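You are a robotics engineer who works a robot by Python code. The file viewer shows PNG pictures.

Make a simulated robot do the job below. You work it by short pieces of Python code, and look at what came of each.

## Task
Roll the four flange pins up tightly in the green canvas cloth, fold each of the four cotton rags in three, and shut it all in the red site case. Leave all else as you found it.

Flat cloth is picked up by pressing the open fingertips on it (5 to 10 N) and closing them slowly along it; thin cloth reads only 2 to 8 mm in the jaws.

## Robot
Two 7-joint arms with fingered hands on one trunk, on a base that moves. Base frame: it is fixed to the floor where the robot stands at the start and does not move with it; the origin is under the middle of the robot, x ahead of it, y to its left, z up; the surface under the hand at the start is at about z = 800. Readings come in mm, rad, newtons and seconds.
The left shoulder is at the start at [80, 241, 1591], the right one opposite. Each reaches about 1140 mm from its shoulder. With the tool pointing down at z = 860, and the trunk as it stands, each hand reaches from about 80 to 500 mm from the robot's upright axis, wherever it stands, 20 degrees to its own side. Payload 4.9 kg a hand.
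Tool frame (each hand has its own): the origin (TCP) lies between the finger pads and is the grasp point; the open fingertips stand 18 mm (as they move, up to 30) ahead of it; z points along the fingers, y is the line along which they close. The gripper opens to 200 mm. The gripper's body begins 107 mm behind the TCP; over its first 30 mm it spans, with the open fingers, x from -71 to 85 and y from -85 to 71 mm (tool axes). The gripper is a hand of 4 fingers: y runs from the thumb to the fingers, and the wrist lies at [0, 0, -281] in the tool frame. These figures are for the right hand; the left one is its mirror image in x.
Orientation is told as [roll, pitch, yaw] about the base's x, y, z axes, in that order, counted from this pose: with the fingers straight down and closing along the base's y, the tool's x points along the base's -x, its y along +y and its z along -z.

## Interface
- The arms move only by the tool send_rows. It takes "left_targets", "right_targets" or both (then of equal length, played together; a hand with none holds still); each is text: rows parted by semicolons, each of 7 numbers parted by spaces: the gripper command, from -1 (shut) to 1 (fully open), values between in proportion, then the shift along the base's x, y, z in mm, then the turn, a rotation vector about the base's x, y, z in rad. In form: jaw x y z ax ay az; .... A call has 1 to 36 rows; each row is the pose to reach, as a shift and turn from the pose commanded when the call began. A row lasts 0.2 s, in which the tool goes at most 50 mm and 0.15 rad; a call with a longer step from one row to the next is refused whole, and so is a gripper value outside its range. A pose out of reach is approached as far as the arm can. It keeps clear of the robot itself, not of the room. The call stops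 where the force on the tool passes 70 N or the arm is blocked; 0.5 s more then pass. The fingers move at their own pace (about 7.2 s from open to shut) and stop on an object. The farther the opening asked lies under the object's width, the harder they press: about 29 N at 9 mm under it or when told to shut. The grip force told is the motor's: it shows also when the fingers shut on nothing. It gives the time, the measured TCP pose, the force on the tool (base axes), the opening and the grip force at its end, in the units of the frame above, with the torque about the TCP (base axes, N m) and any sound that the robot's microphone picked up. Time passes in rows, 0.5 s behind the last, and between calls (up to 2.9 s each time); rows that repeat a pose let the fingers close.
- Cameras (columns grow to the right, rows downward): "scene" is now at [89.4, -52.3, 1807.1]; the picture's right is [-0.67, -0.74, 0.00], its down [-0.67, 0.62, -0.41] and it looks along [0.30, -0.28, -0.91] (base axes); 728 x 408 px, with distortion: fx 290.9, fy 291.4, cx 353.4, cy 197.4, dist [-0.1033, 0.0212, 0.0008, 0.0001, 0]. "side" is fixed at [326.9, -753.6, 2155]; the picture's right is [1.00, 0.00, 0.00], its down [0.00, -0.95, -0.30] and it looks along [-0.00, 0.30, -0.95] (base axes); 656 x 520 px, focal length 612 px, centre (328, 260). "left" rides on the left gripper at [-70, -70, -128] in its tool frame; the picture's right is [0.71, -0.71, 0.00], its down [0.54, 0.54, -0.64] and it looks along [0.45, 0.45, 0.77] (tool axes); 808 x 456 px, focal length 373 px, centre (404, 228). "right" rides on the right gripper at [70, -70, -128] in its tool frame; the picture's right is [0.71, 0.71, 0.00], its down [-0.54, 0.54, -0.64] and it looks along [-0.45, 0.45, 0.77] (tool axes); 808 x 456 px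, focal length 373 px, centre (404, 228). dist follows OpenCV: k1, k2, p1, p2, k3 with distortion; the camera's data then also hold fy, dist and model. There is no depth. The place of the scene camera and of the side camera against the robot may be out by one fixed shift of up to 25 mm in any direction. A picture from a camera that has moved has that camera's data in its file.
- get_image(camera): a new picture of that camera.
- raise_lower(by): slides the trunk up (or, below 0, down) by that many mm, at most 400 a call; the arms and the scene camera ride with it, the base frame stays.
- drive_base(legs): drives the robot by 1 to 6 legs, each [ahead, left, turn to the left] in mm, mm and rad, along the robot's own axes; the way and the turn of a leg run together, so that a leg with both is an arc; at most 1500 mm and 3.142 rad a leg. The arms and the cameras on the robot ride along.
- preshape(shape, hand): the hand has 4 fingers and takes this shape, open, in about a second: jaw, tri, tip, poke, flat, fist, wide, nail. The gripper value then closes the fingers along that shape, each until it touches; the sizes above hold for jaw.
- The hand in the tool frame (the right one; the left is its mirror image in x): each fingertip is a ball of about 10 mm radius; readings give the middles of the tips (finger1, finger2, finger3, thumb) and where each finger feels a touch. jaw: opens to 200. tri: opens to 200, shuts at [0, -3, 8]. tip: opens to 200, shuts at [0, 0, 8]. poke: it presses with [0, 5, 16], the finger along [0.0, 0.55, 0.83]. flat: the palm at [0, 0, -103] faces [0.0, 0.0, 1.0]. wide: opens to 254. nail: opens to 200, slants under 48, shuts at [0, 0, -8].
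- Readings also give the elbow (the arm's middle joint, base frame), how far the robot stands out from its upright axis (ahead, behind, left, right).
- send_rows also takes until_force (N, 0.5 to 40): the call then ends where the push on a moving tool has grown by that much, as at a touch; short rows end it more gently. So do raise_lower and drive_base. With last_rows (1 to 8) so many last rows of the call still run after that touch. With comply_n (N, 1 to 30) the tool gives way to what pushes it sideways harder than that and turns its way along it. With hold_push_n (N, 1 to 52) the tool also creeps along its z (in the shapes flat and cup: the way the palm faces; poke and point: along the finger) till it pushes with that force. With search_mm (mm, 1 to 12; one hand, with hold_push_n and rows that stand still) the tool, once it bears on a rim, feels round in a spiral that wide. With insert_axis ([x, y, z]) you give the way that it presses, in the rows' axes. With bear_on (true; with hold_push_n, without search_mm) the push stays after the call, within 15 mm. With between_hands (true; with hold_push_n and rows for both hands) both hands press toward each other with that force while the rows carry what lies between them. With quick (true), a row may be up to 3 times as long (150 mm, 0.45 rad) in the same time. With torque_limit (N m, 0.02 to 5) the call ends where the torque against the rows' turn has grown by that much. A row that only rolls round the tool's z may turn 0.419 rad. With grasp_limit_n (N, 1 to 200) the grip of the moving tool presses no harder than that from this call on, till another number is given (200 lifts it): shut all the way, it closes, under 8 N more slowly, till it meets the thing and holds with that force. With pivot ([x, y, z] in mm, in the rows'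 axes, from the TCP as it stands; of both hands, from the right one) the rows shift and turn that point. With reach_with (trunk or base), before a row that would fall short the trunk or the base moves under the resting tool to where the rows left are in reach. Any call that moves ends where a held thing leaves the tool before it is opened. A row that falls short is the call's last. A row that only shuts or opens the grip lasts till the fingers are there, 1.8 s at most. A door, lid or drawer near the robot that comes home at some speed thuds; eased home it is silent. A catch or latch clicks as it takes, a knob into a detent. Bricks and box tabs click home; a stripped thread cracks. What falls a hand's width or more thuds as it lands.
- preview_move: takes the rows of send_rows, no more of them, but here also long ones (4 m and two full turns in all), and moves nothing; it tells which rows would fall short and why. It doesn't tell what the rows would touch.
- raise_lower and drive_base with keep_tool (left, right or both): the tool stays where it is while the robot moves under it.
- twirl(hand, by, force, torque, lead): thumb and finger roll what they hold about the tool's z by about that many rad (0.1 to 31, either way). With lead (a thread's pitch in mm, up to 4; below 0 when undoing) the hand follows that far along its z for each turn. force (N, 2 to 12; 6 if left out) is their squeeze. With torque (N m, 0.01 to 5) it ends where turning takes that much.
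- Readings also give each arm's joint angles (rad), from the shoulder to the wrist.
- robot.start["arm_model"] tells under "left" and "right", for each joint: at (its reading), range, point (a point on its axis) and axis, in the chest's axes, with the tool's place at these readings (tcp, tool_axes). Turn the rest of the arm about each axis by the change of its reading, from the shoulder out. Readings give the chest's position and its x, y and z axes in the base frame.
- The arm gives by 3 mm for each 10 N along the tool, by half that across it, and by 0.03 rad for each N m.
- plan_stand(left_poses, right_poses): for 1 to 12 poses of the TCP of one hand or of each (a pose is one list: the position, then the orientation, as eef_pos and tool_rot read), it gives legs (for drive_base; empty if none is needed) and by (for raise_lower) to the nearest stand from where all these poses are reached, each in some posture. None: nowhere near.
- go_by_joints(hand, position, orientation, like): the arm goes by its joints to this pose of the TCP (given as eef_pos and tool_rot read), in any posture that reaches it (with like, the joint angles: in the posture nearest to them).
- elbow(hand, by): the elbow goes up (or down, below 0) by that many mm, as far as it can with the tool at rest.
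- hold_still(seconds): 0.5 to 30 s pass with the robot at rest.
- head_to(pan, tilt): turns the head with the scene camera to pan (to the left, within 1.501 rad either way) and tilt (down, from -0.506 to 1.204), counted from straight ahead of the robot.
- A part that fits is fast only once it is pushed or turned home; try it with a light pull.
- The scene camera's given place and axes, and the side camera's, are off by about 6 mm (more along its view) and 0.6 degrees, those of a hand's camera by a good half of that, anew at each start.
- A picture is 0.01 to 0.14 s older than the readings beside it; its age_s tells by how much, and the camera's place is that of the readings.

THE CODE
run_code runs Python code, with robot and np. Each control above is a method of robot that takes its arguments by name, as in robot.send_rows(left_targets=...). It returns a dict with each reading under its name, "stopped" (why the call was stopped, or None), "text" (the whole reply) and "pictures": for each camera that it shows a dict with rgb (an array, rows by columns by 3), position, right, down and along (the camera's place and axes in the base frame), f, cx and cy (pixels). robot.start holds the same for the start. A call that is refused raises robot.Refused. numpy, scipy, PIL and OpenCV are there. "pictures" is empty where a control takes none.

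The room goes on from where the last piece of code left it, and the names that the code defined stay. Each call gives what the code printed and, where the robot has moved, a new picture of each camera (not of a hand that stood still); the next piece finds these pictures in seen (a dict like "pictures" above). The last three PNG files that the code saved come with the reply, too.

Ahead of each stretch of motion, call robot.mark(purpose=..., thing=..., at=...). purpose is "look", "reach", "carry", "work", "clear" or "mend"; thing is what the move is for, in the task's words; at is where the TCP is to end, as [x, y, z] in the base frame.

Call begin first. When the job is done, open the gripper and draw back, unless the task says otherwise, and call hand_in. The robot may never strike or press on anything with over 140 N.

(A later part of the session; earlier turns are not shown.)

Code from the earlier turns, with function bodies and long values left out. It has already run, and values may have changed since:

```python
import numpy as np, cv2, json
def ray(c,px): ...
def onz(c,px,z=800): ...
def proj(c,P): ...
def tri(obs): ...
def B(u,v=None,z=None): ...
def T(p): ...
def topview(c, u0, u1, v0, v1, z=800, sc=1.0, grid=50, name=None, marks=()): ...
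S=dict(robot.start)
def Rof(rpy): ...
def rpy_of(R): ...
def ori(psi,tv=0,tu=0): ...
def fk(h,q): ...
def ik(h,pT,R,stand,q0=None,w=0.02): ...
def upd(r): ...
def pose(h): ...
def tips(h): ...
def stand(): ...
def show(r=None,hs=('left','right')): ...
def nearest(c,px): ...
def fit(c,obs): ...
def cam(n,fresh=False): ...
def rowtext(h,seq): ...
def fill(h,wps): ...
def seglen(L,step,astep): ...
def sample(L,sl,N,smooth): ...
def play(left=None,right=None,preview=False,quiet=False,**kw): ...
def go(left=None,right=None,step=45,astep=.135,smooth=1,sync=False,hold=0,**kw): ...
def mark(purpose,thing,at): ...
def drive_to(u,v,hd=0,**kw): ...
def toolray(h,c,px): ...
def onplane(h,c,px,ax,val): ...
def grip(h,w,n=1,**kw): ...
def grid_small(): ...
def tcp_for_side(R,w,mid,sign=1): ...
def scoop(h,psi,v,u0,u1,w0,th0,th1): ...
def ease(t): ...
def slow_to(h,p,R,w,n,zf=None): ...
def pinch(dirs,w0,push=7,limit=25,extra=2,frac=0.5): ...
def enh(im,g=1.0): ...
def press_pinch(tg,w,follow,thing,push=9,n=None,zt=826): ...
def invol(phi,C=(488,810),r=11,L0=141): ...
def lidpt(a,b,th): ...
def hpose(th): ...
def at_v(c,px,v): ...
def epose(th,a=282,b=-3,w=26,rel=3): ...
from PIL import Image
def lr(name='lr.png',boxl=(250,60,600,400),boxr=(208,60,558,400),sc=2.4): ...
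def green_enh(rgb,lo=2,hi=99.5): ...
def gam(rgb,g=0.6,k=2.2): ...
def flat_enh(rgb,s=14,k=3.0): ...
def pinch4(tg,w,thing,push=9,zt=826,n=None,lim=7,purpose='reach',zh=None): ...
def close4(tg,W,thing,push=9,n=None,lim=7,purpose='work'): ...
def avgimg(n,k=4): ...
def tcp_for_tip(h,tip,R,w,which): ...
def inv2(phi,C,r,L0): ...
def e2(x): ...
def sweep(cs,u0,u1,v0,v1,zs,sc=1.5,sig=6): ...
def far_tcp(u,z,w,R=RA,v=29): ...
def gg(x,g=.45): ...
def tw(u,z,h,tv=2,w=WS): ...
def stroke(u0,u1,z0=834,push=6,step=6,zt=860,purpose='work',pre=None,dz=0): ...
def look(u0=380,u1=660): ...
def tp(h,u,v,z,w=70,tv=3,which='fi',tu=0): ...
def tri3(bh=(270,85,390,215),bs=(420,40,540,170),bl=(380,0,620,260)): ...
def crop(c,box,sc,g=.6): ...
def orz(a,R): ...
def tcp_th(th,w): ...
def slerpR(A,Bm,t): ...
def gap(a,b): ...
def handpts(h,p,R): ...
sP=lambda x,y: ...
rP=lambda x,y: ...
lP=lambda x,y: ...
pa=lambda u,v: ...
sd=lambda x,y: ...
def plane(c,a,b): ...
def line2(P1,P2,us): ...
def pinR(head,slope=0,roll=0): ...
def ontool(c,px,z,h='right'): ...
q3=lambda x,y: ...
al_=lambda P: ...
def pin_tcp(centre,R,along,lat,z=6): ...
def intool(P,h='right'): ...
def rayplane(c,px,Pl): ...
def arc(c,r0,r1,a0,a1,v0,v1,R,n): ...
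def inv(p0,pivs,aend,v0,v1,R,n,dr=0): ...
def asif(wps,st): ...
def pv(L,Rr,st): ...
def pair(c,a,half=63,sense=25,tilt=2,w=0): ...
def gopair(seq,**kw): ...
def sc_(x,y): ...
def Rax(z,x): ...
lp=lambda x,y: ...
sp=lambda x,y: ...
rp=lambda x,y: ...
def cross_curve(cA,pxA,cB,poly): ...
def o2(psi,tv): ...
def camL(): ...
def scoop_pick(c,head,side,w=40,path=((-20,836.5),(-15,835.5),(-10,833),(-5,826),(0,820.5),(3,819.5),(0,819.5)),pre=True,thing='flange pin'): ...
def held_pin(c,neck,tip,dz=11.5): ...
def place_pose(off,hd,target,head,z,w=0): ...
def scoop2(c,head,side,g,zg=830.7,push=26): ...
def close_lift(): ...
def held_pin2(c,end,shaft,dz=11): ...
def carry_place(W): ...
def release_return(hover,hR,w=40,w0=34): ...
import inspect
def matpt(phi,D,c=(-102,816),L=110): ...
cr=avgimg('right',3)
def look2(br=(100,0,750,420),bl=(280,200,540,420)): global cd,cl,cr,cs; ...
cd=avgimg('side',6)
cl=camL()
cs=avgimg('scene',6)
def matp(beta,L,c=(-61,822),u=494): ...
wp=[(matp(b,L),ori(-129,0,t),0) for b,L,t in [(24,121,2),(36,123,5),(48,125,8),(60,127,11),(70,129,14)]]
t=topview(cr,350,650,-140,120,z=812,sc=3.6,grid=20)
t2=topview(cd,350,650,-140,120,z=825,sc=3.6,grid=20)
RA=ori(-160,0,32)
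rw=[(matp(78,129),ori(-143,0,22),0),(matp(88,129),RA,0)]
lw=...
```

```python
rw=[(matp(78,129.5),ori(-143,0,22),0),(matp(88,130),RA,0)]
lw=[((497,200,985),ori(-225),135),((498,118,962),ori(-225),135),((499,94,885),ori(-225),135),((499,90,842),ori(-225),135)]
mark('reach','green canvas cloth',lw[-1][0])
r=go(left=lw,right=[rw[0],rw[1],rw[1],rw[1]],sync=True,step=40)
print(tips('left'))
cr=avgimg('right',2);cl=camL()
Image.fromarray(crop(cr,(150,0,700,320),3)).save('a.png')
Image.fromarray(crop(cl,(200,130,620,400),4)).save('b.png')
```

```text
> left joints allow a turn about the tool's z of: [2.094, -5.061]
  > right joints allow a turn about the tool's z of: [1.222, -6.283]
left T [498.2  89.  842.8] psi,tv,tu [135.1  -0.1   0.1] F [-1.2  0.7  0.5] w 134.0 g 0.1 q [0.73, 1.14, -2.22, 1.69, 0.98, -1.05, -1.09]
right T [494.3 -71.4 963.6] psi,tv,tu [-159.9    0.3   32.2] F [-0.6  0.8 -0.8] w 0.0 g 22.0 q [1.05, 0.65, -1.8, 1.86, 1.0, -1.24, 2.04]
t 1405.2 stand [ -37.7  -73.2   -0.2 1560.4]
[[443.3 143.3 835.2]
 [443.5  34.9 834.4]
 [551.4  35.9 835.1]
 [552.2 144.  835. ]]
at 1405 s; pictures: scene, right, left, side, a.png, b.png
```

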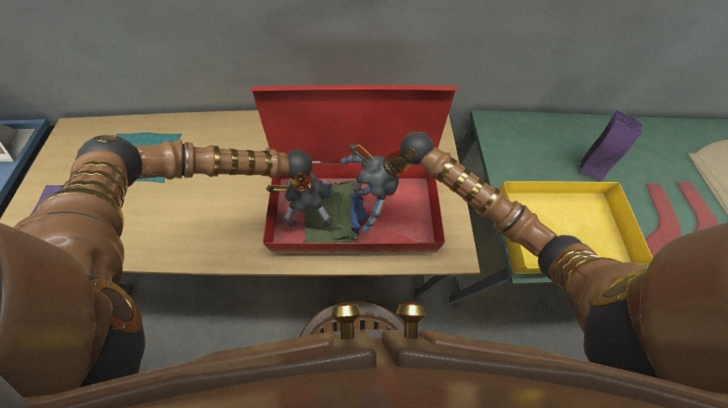

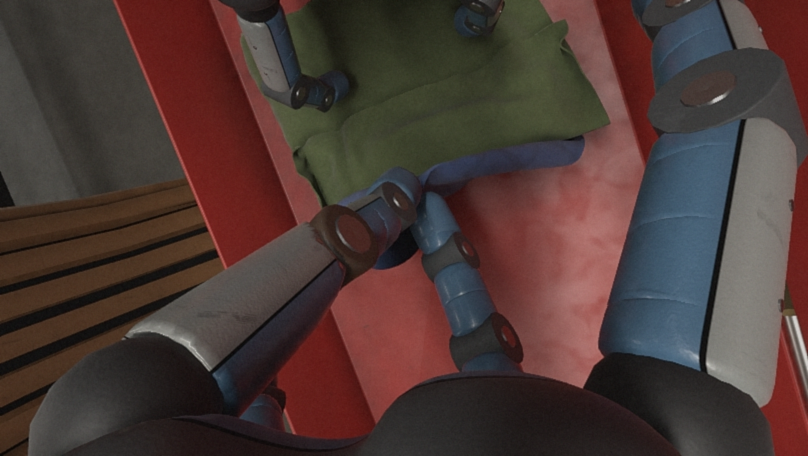

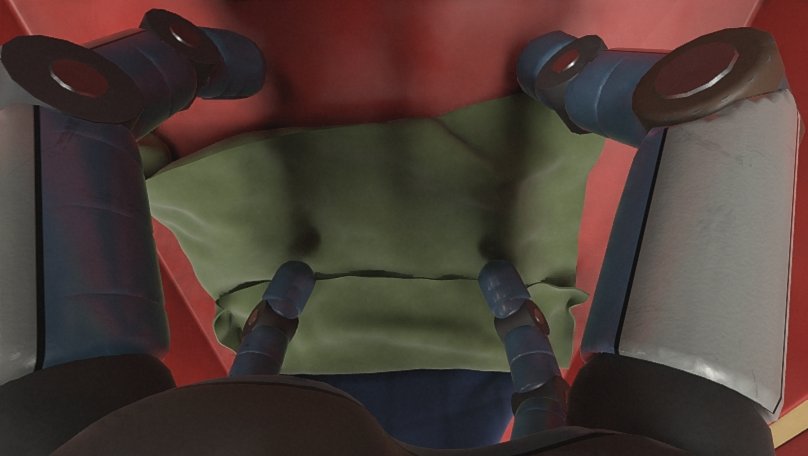

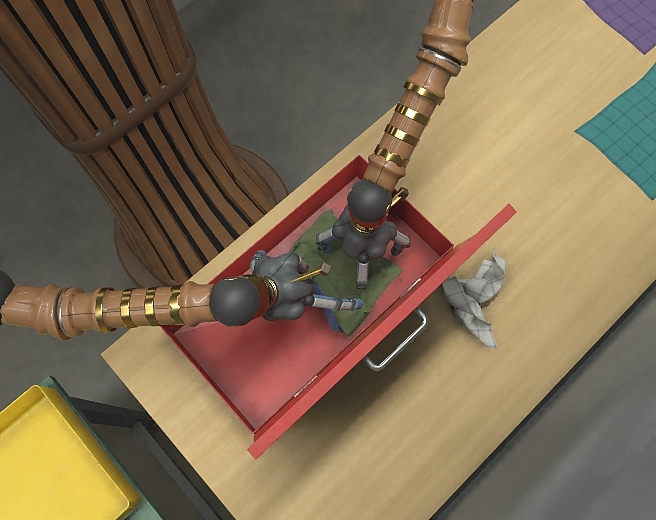

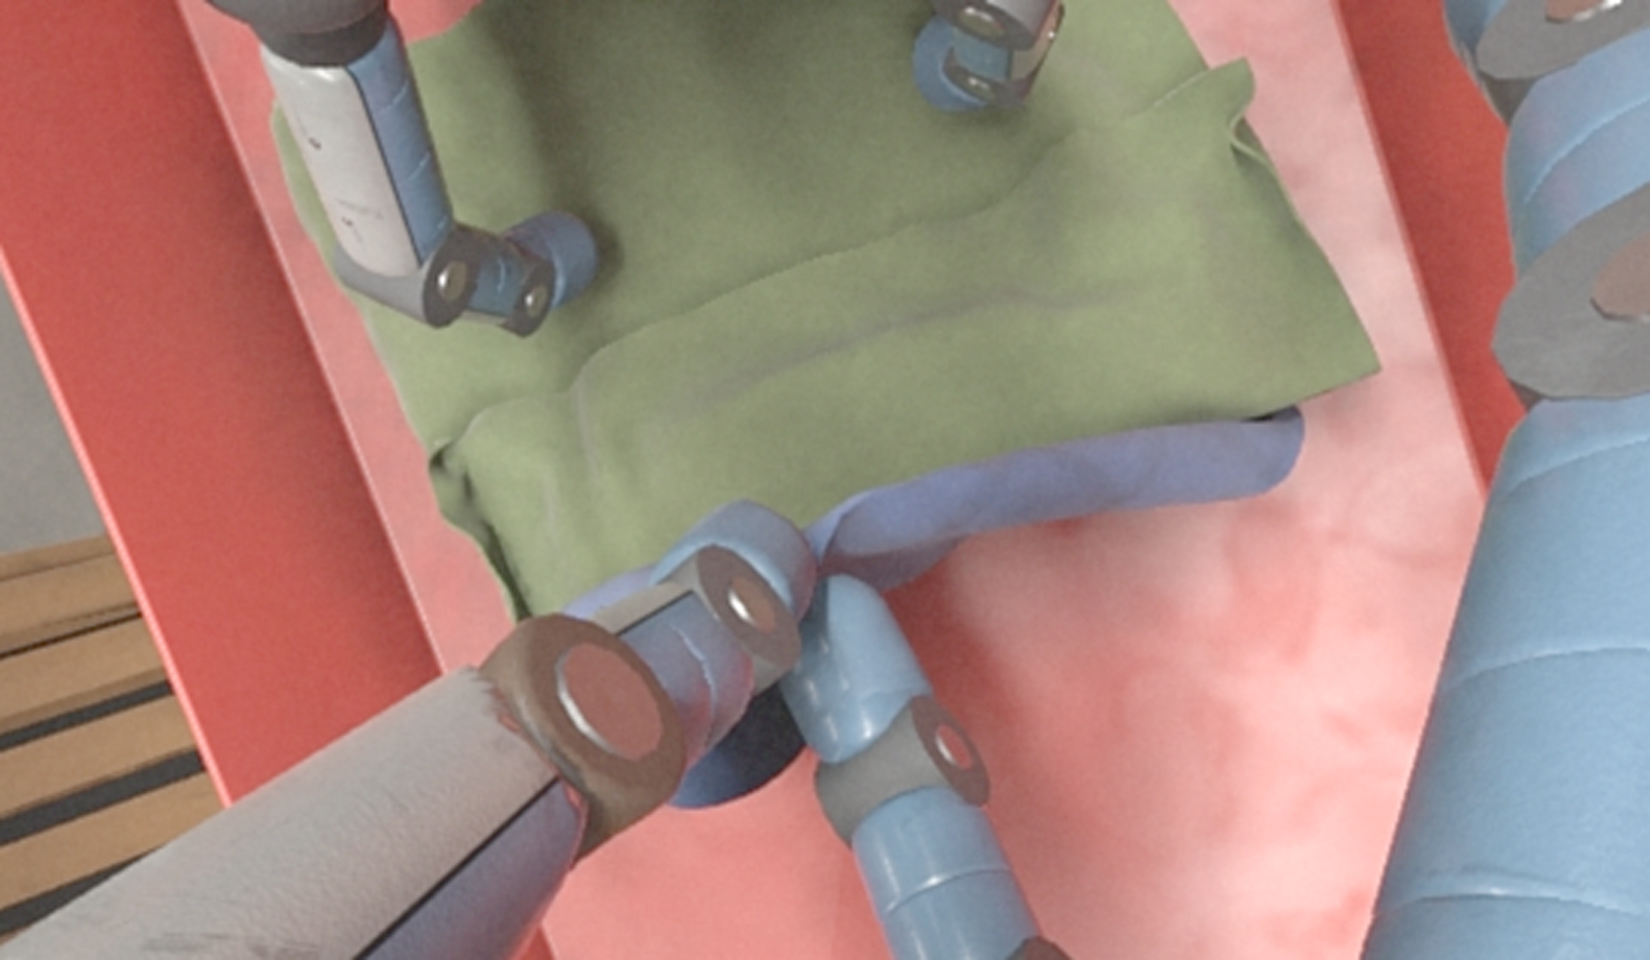

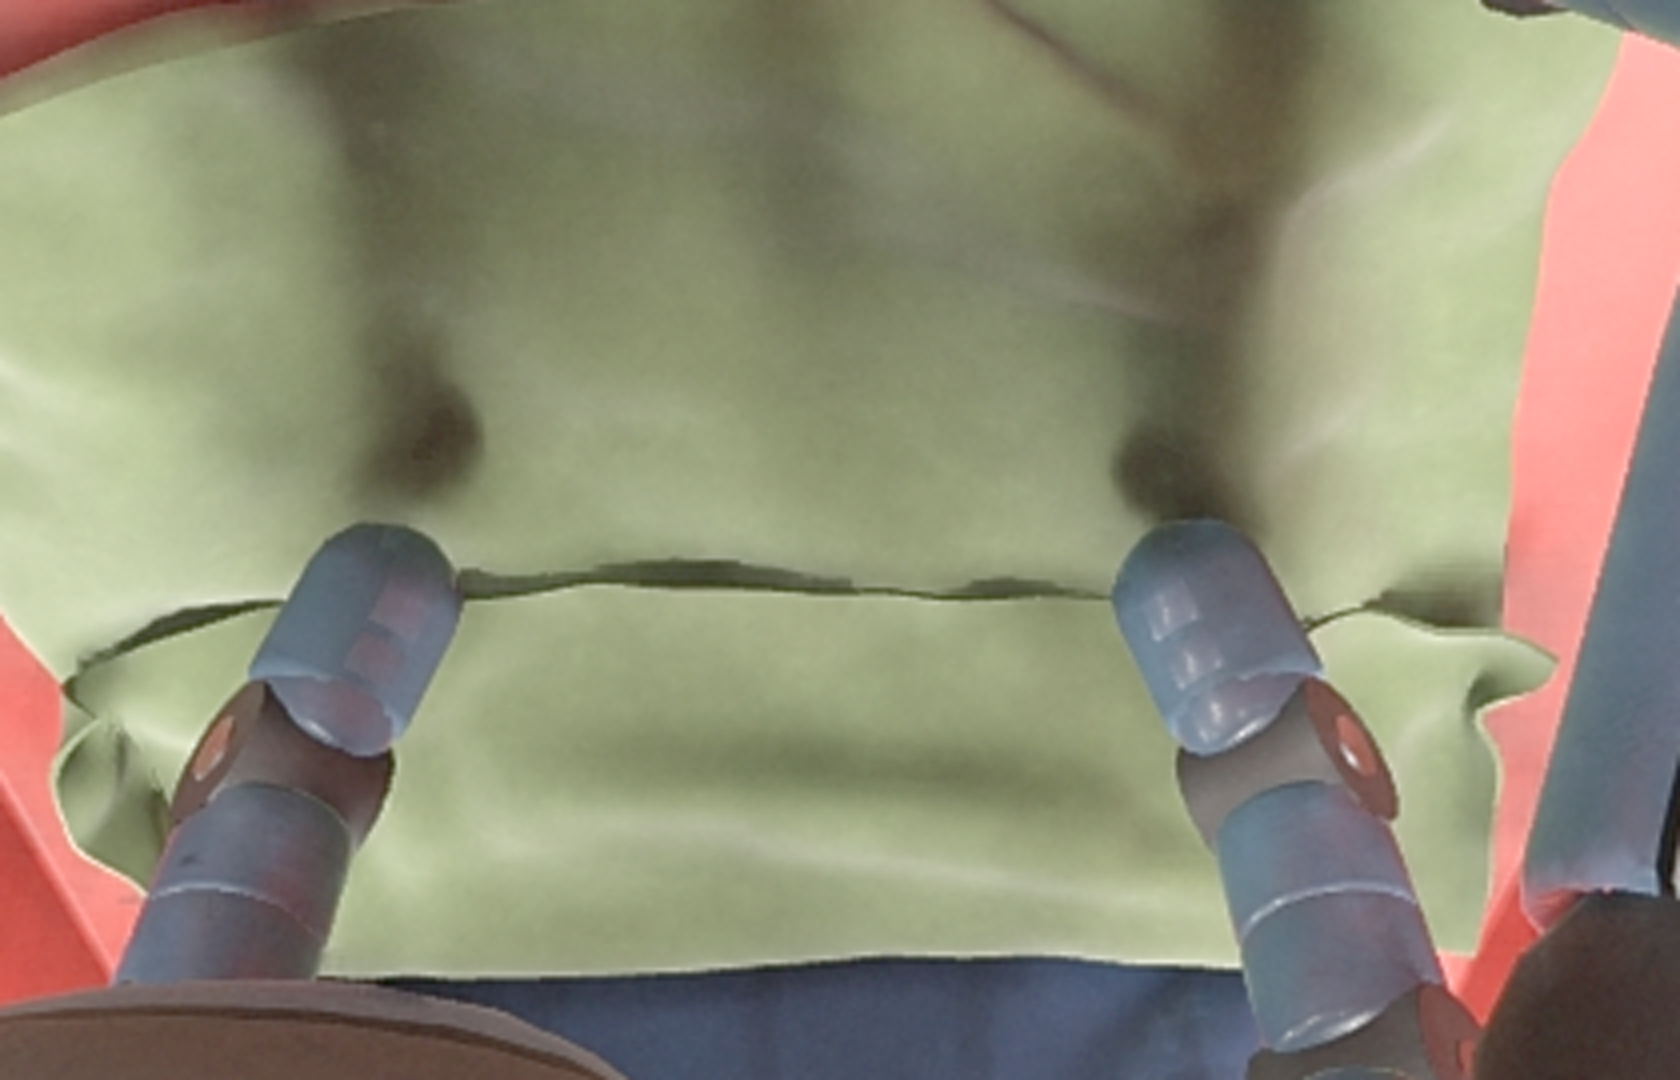

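```python
cr=avgimg('right',6);cl=camL()
def enh(t,s=25,k=3):
    g=cv2.cvtColor(t,cv2.COLOR_RGB2GRAY).astype(np.float32);b=cv2.GaussianBlur(g,(0,0),s)
    return np.clip(128+k*128*(cv2.GaussianBlur(g,(0,0),1.2)-b)/(b+5),0,255).astype(np.uint8)
a=topview(cr,370,630,-90,50,z=812,sc=4,grid=0);b=topview(cl,370,630,-90,50,z=812,sc=4,grid=0)
def addgrid(im,u0,u1,v0,v1,sc,grid=20):
    im=cv2.cvtColor(im,cv2.COLOR_GRAY2RGB) if im.ndim==2 else im.copy()
    for u in range(int(np.ceil(u0/grid))*grid,int(u1),grid):
        y=int((u1-u)*sc);cv2.line(im,(0,y),(12,y),(255,255,0),1);cv2.putText(im,str(u),(14,y+4),0,.4,(255,255,0),1)
    for v in range(int(np.ceil(v0/grid))*grid,int(v1),grid):
        x=int((v1-v)*sc)
        for y in range(0,im.shape[0],12): im[y:y+2,x]=(255,255,0)
        cv2.putText(im,str(v),(x+2,12),0,.4,(255,255,0),1)
    return im
Image.fromarray(np.hstack([addgrid(enh(x),370,630,-90,50,4) for x in (a,b)])).save('a.png')
print(T(cr['position']),T(cl['position']))
```

```text
[ 536.6  -63.7 1119.8] [497.1 186.4 971.4]
at 1405 s; pictures: a.png
```

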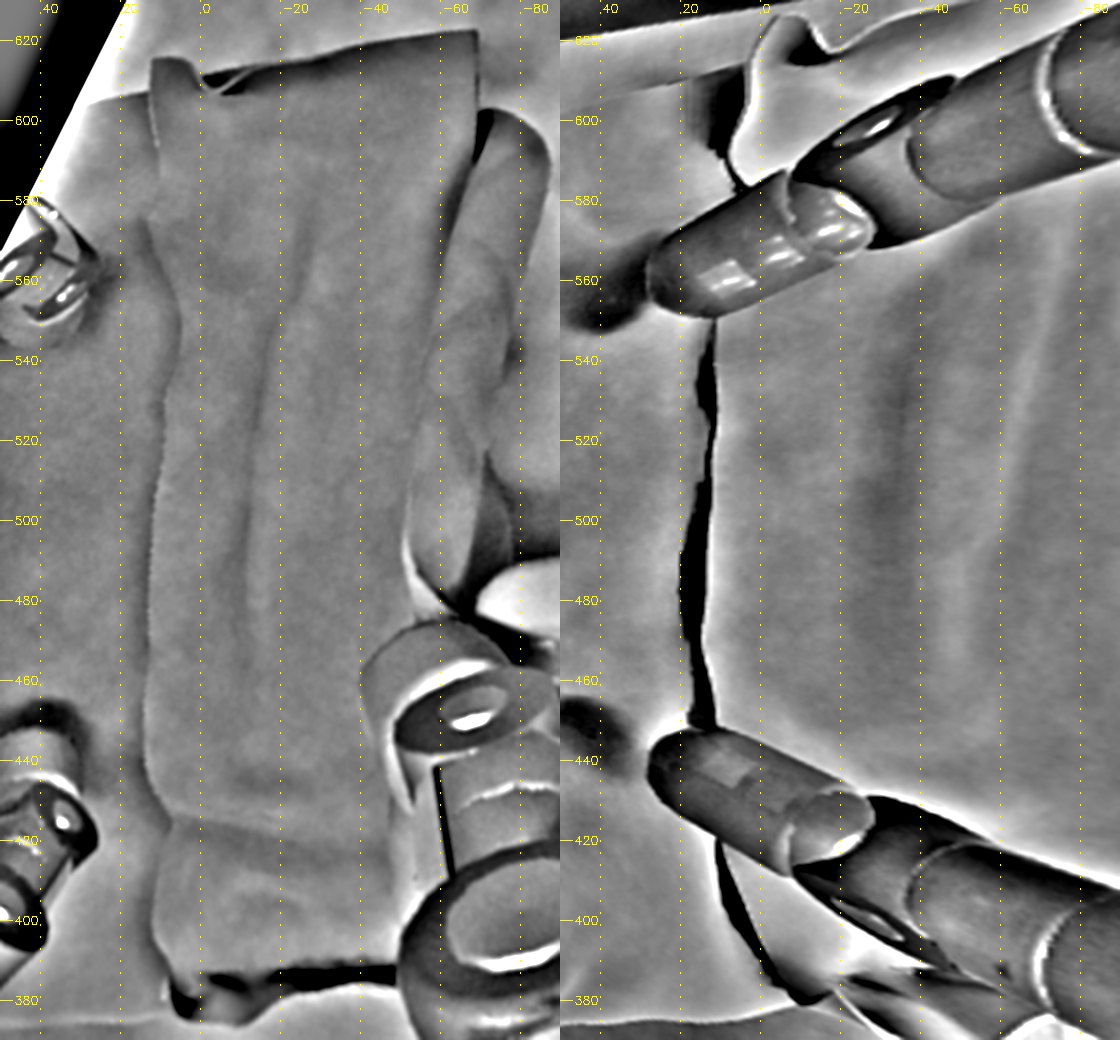

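```python
RL=ori(-225)
mark('work','green canvas cloth',[499,59,827])
play(left=[(np.array(p,float),RL,135) for p in [(499,87,835),(499,84,829),(499,79,827),(499,73,827),(499,68,827),(499,63,827),(499,59,827)]])
print(tips('left'),S.get('left_touch'))
cr=avgimg('right',2);cl=camL()
Image.fromarray(crop(cr,(150,0,700,320),3)).save('a.png')
Image.fromarray(crop(cl,(200,130,620,400),4)).save('b.png')
```

```text
> left joints allow a turn about the tool's z of: [2.094, -5.061]
left T [499.1  58.9 827.4] psi,tv,tu [135.   -0.1   0.1] F [-1.1  1.   0.2] w 134.0 g 0.0 q [0.67, 1.09, -2.2, 1.63, 0.96, -1.06, -1.07]
t 1407.1 stand [ -37.7  -73.2   -0.2 1560.4]
[[444.3 113.3 819.8]
 [444.4   4.9 819. ]
 [552.3   5.7 819.7]
 [553.3 113.8 819.6]] [[-23.3, 5.2, 18.6], None, None, None]
at 1407 s; pictures: scene, left, side, a.png, b.png
```

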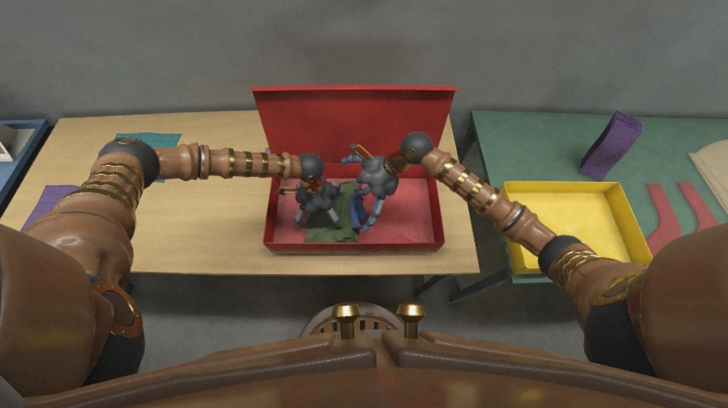

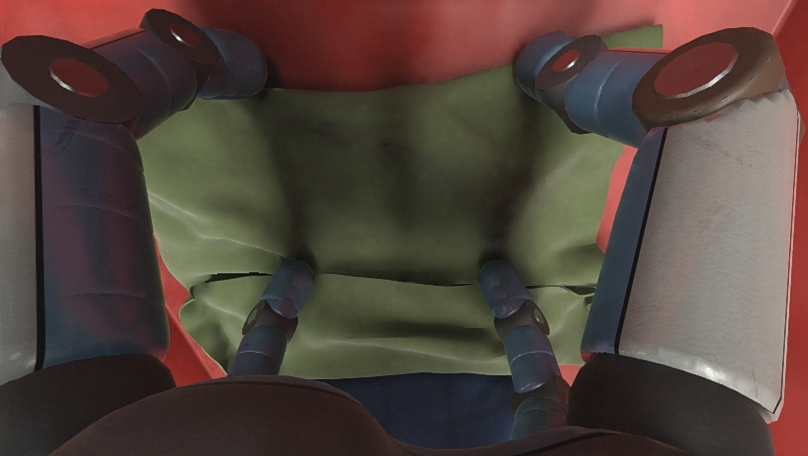

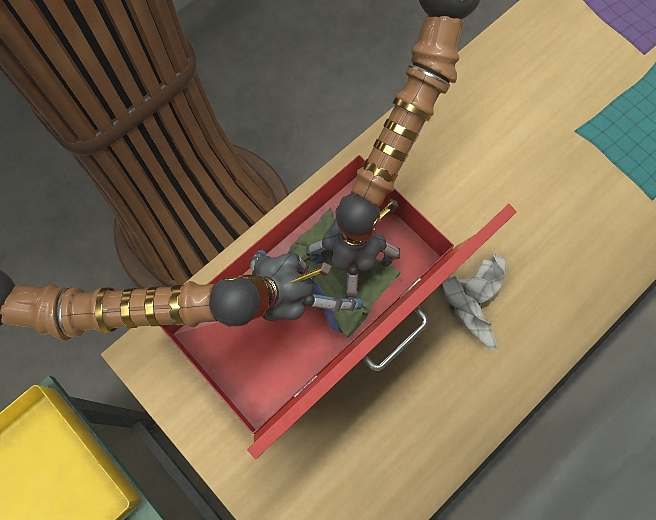

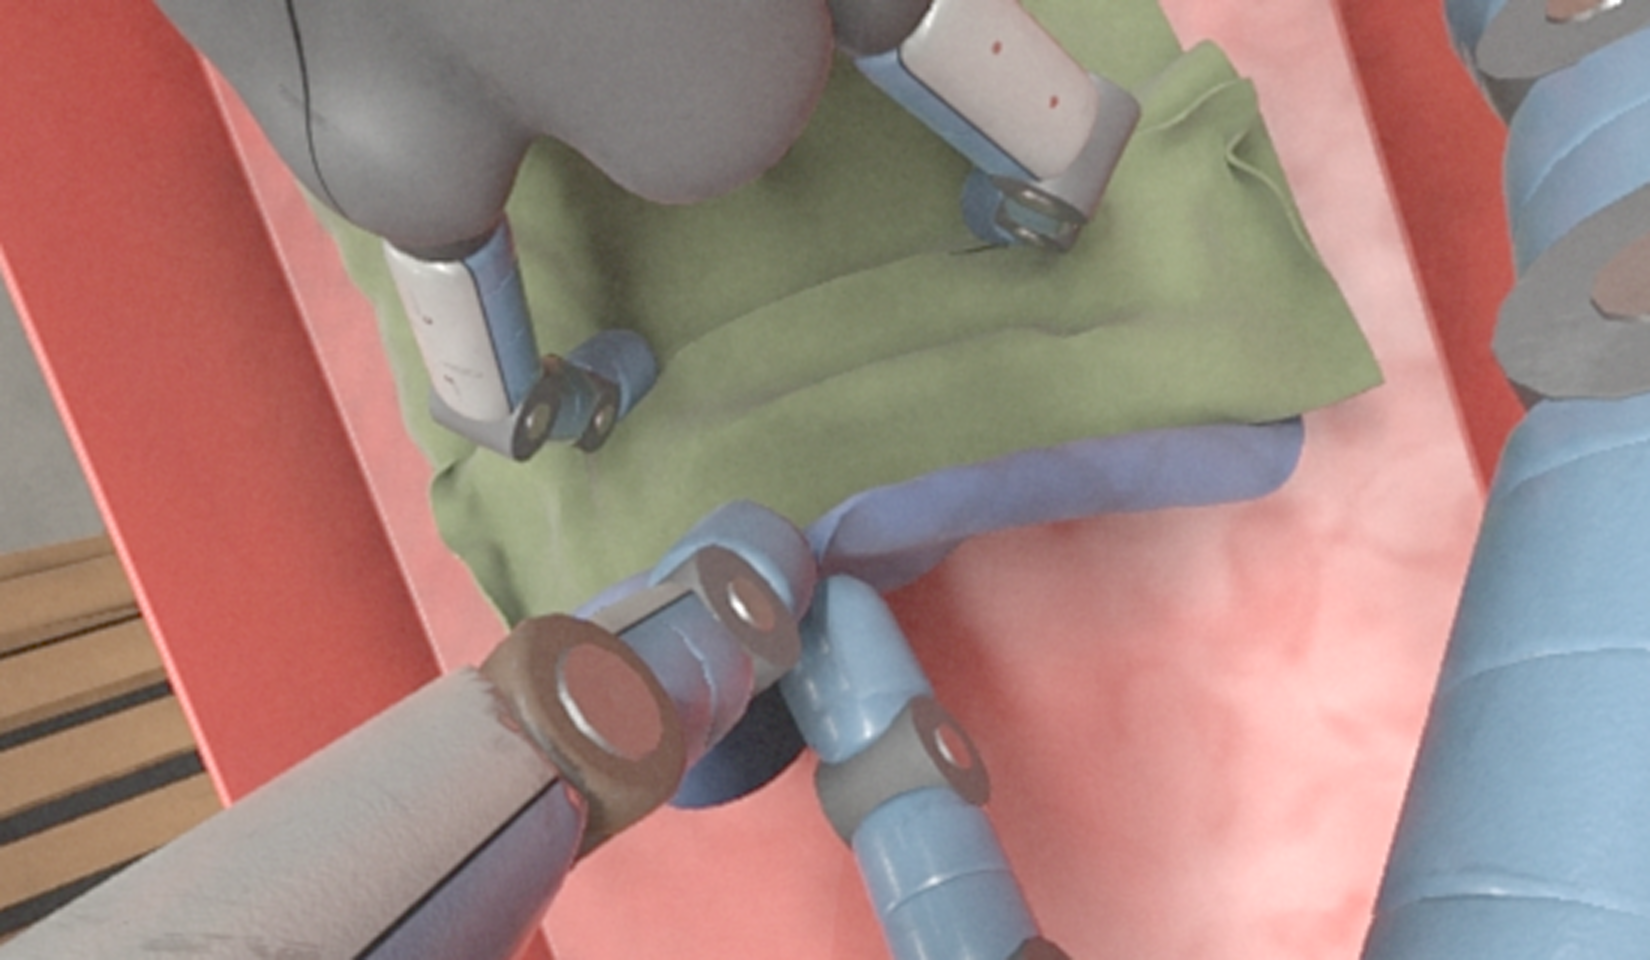

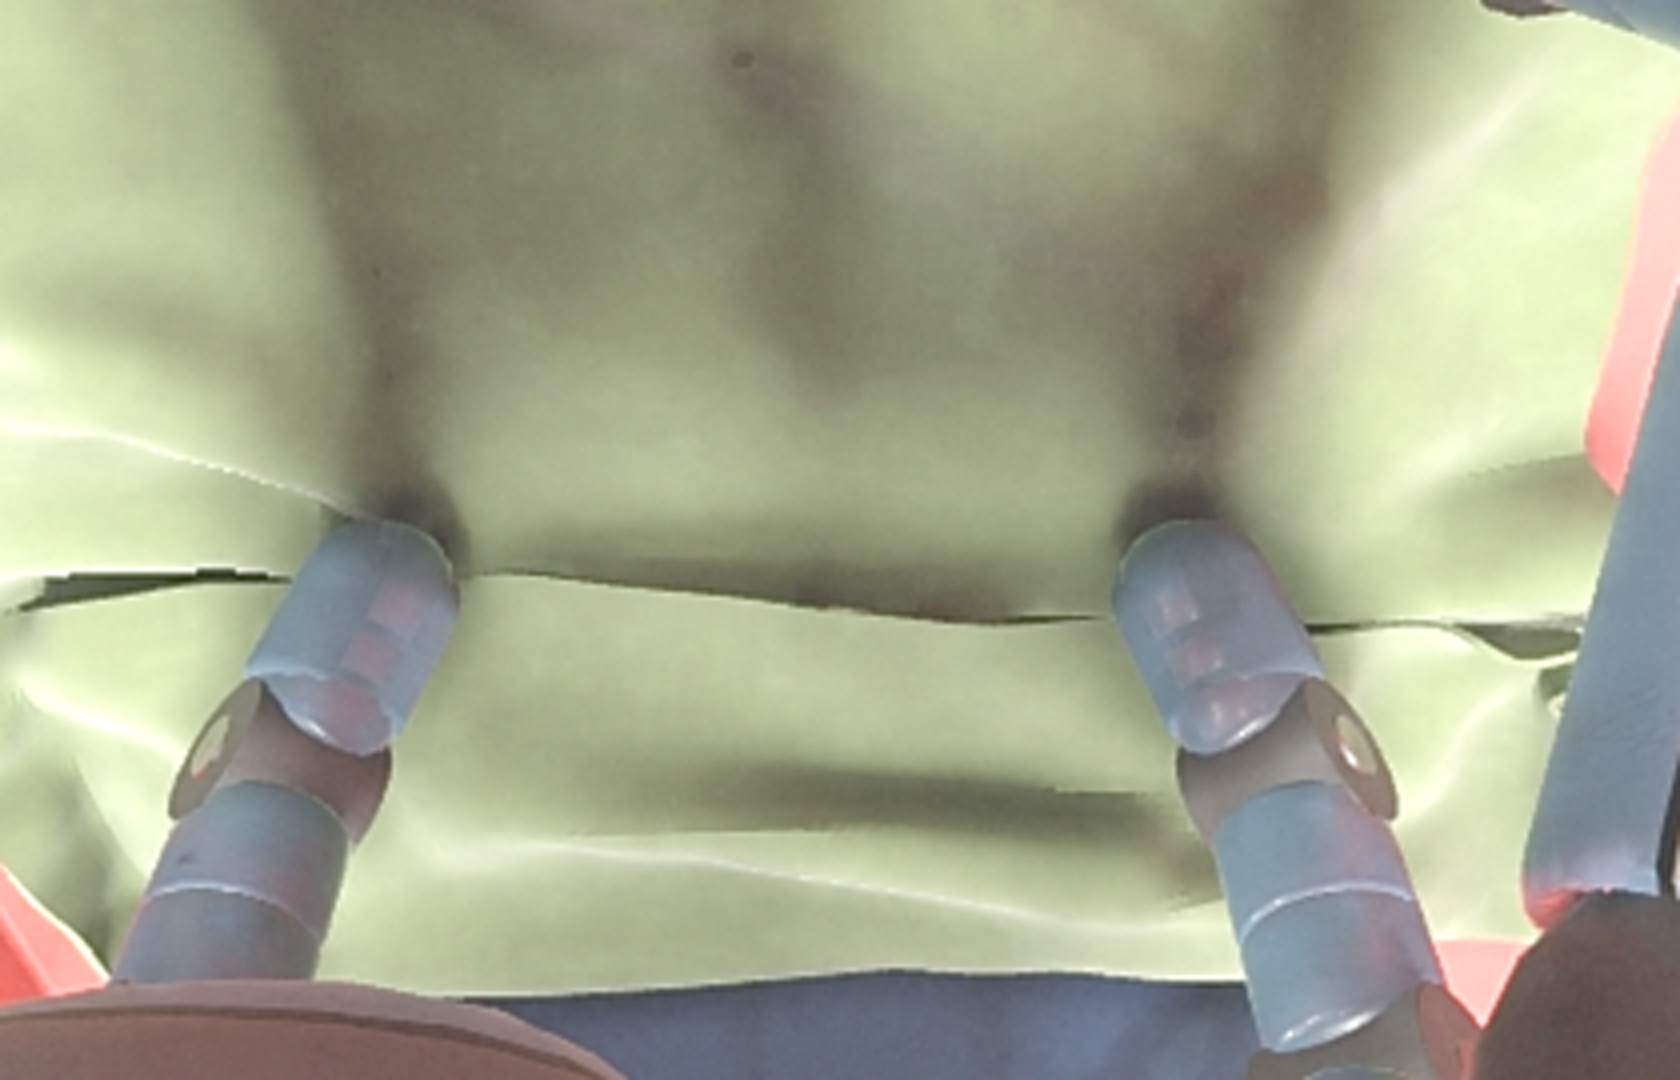

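```python
def prof(z=812,v0=-90,v1=50):
    global cr,cl
    cr=avgimg('right',6);cl=camL()
    a=topview(cr,370,630,v0,v1,z=z,sc=4,grid=0);b=topview(cl,370,630,v0,v1,z=z,sc=4,grid=0)
    cs=avgimg('scene',8);c=topview(cs,370,630,v0,v1,z=z,sc=4,grid=0)
    Image.fromarray(np.hstack([addgrid(enh(x),370,630,v0,v1,4) for x in (a,b)]+[addgrid(gg(c,.55),370,630,v0,v1,4)])).save('c.png')
    print(T(cr['position']),T(cl['position']),T(cs['position']))
prof()
```

```text
[ 536.6  -63.7 1119.8] [498.2 156.3 955.9] [  64.3  -67.2 1782.6]
at 1407 s; pictures: c.png
```

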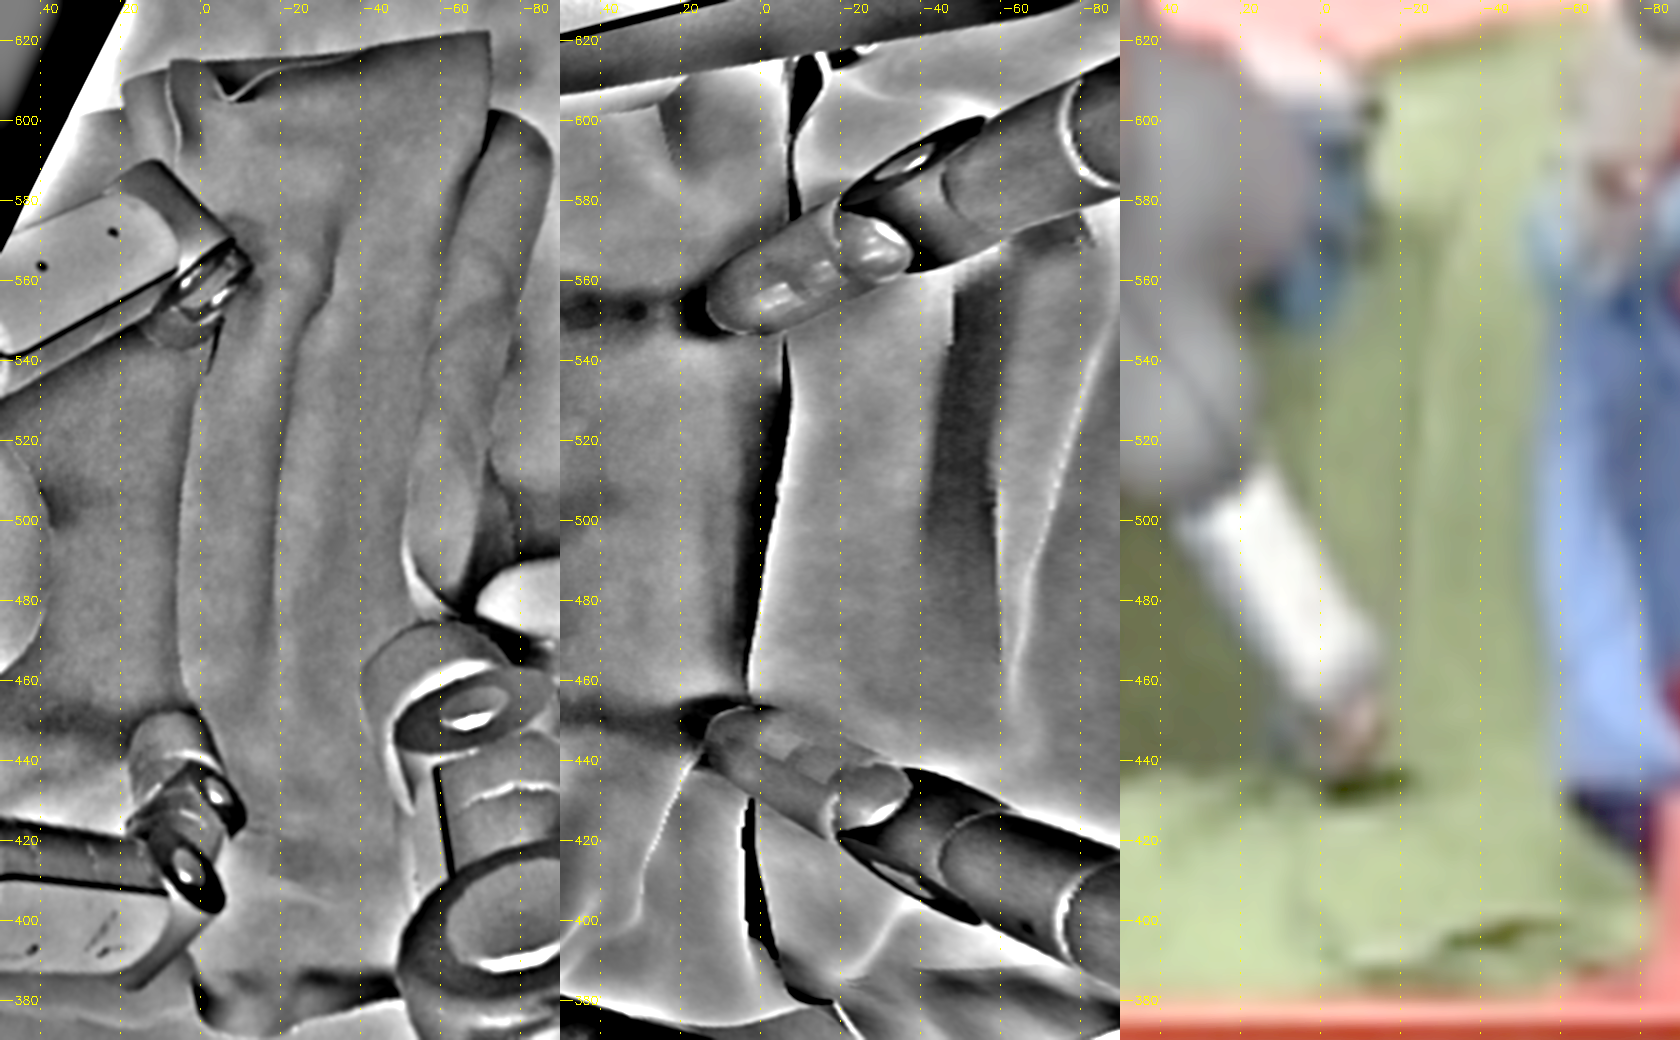

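```python
mark('work','green canvas cloth',[494,-48,978])
r=go(right=[((494,-48,977),RA,0)],step=6)
print(S.get('left_touch'),T(S['left_force']).round(1))
cr=avgimg('right',2);cl=camL()
Image.fromarray(crop(cr,(150,0,700,320),3)).save('a.png')
Image.fromarray(crop(cl,(200,130,620,400),4)).save('b.png')
prof()
```

```text
> right joints allow a turn about the tool's z of: [1.222, -0.698]
right T [493.5 -47.8 977.1] psi,tv,tu [-160.2   -0.1   32. ] F [ 0.2 -0.8 -4.3] w 0.0 g 22.1 q [0.99, 0.64, -1.77, 1.87, 0.97, -1.25, 2.11]
t 1409.0 stand [ -37.7  -73.2   -0.2 1560.6]
[[-23.3, 5.2, 18.6], None, None, None] [-1.1  2.2  1.1]
[ 535.4  -39.8 1133.2] [499.  157.7 955.7] [  64.5  -66.7 1782.9]
at 1409 s; pictures: scene, right, side, a.png, b.png, c.png
```

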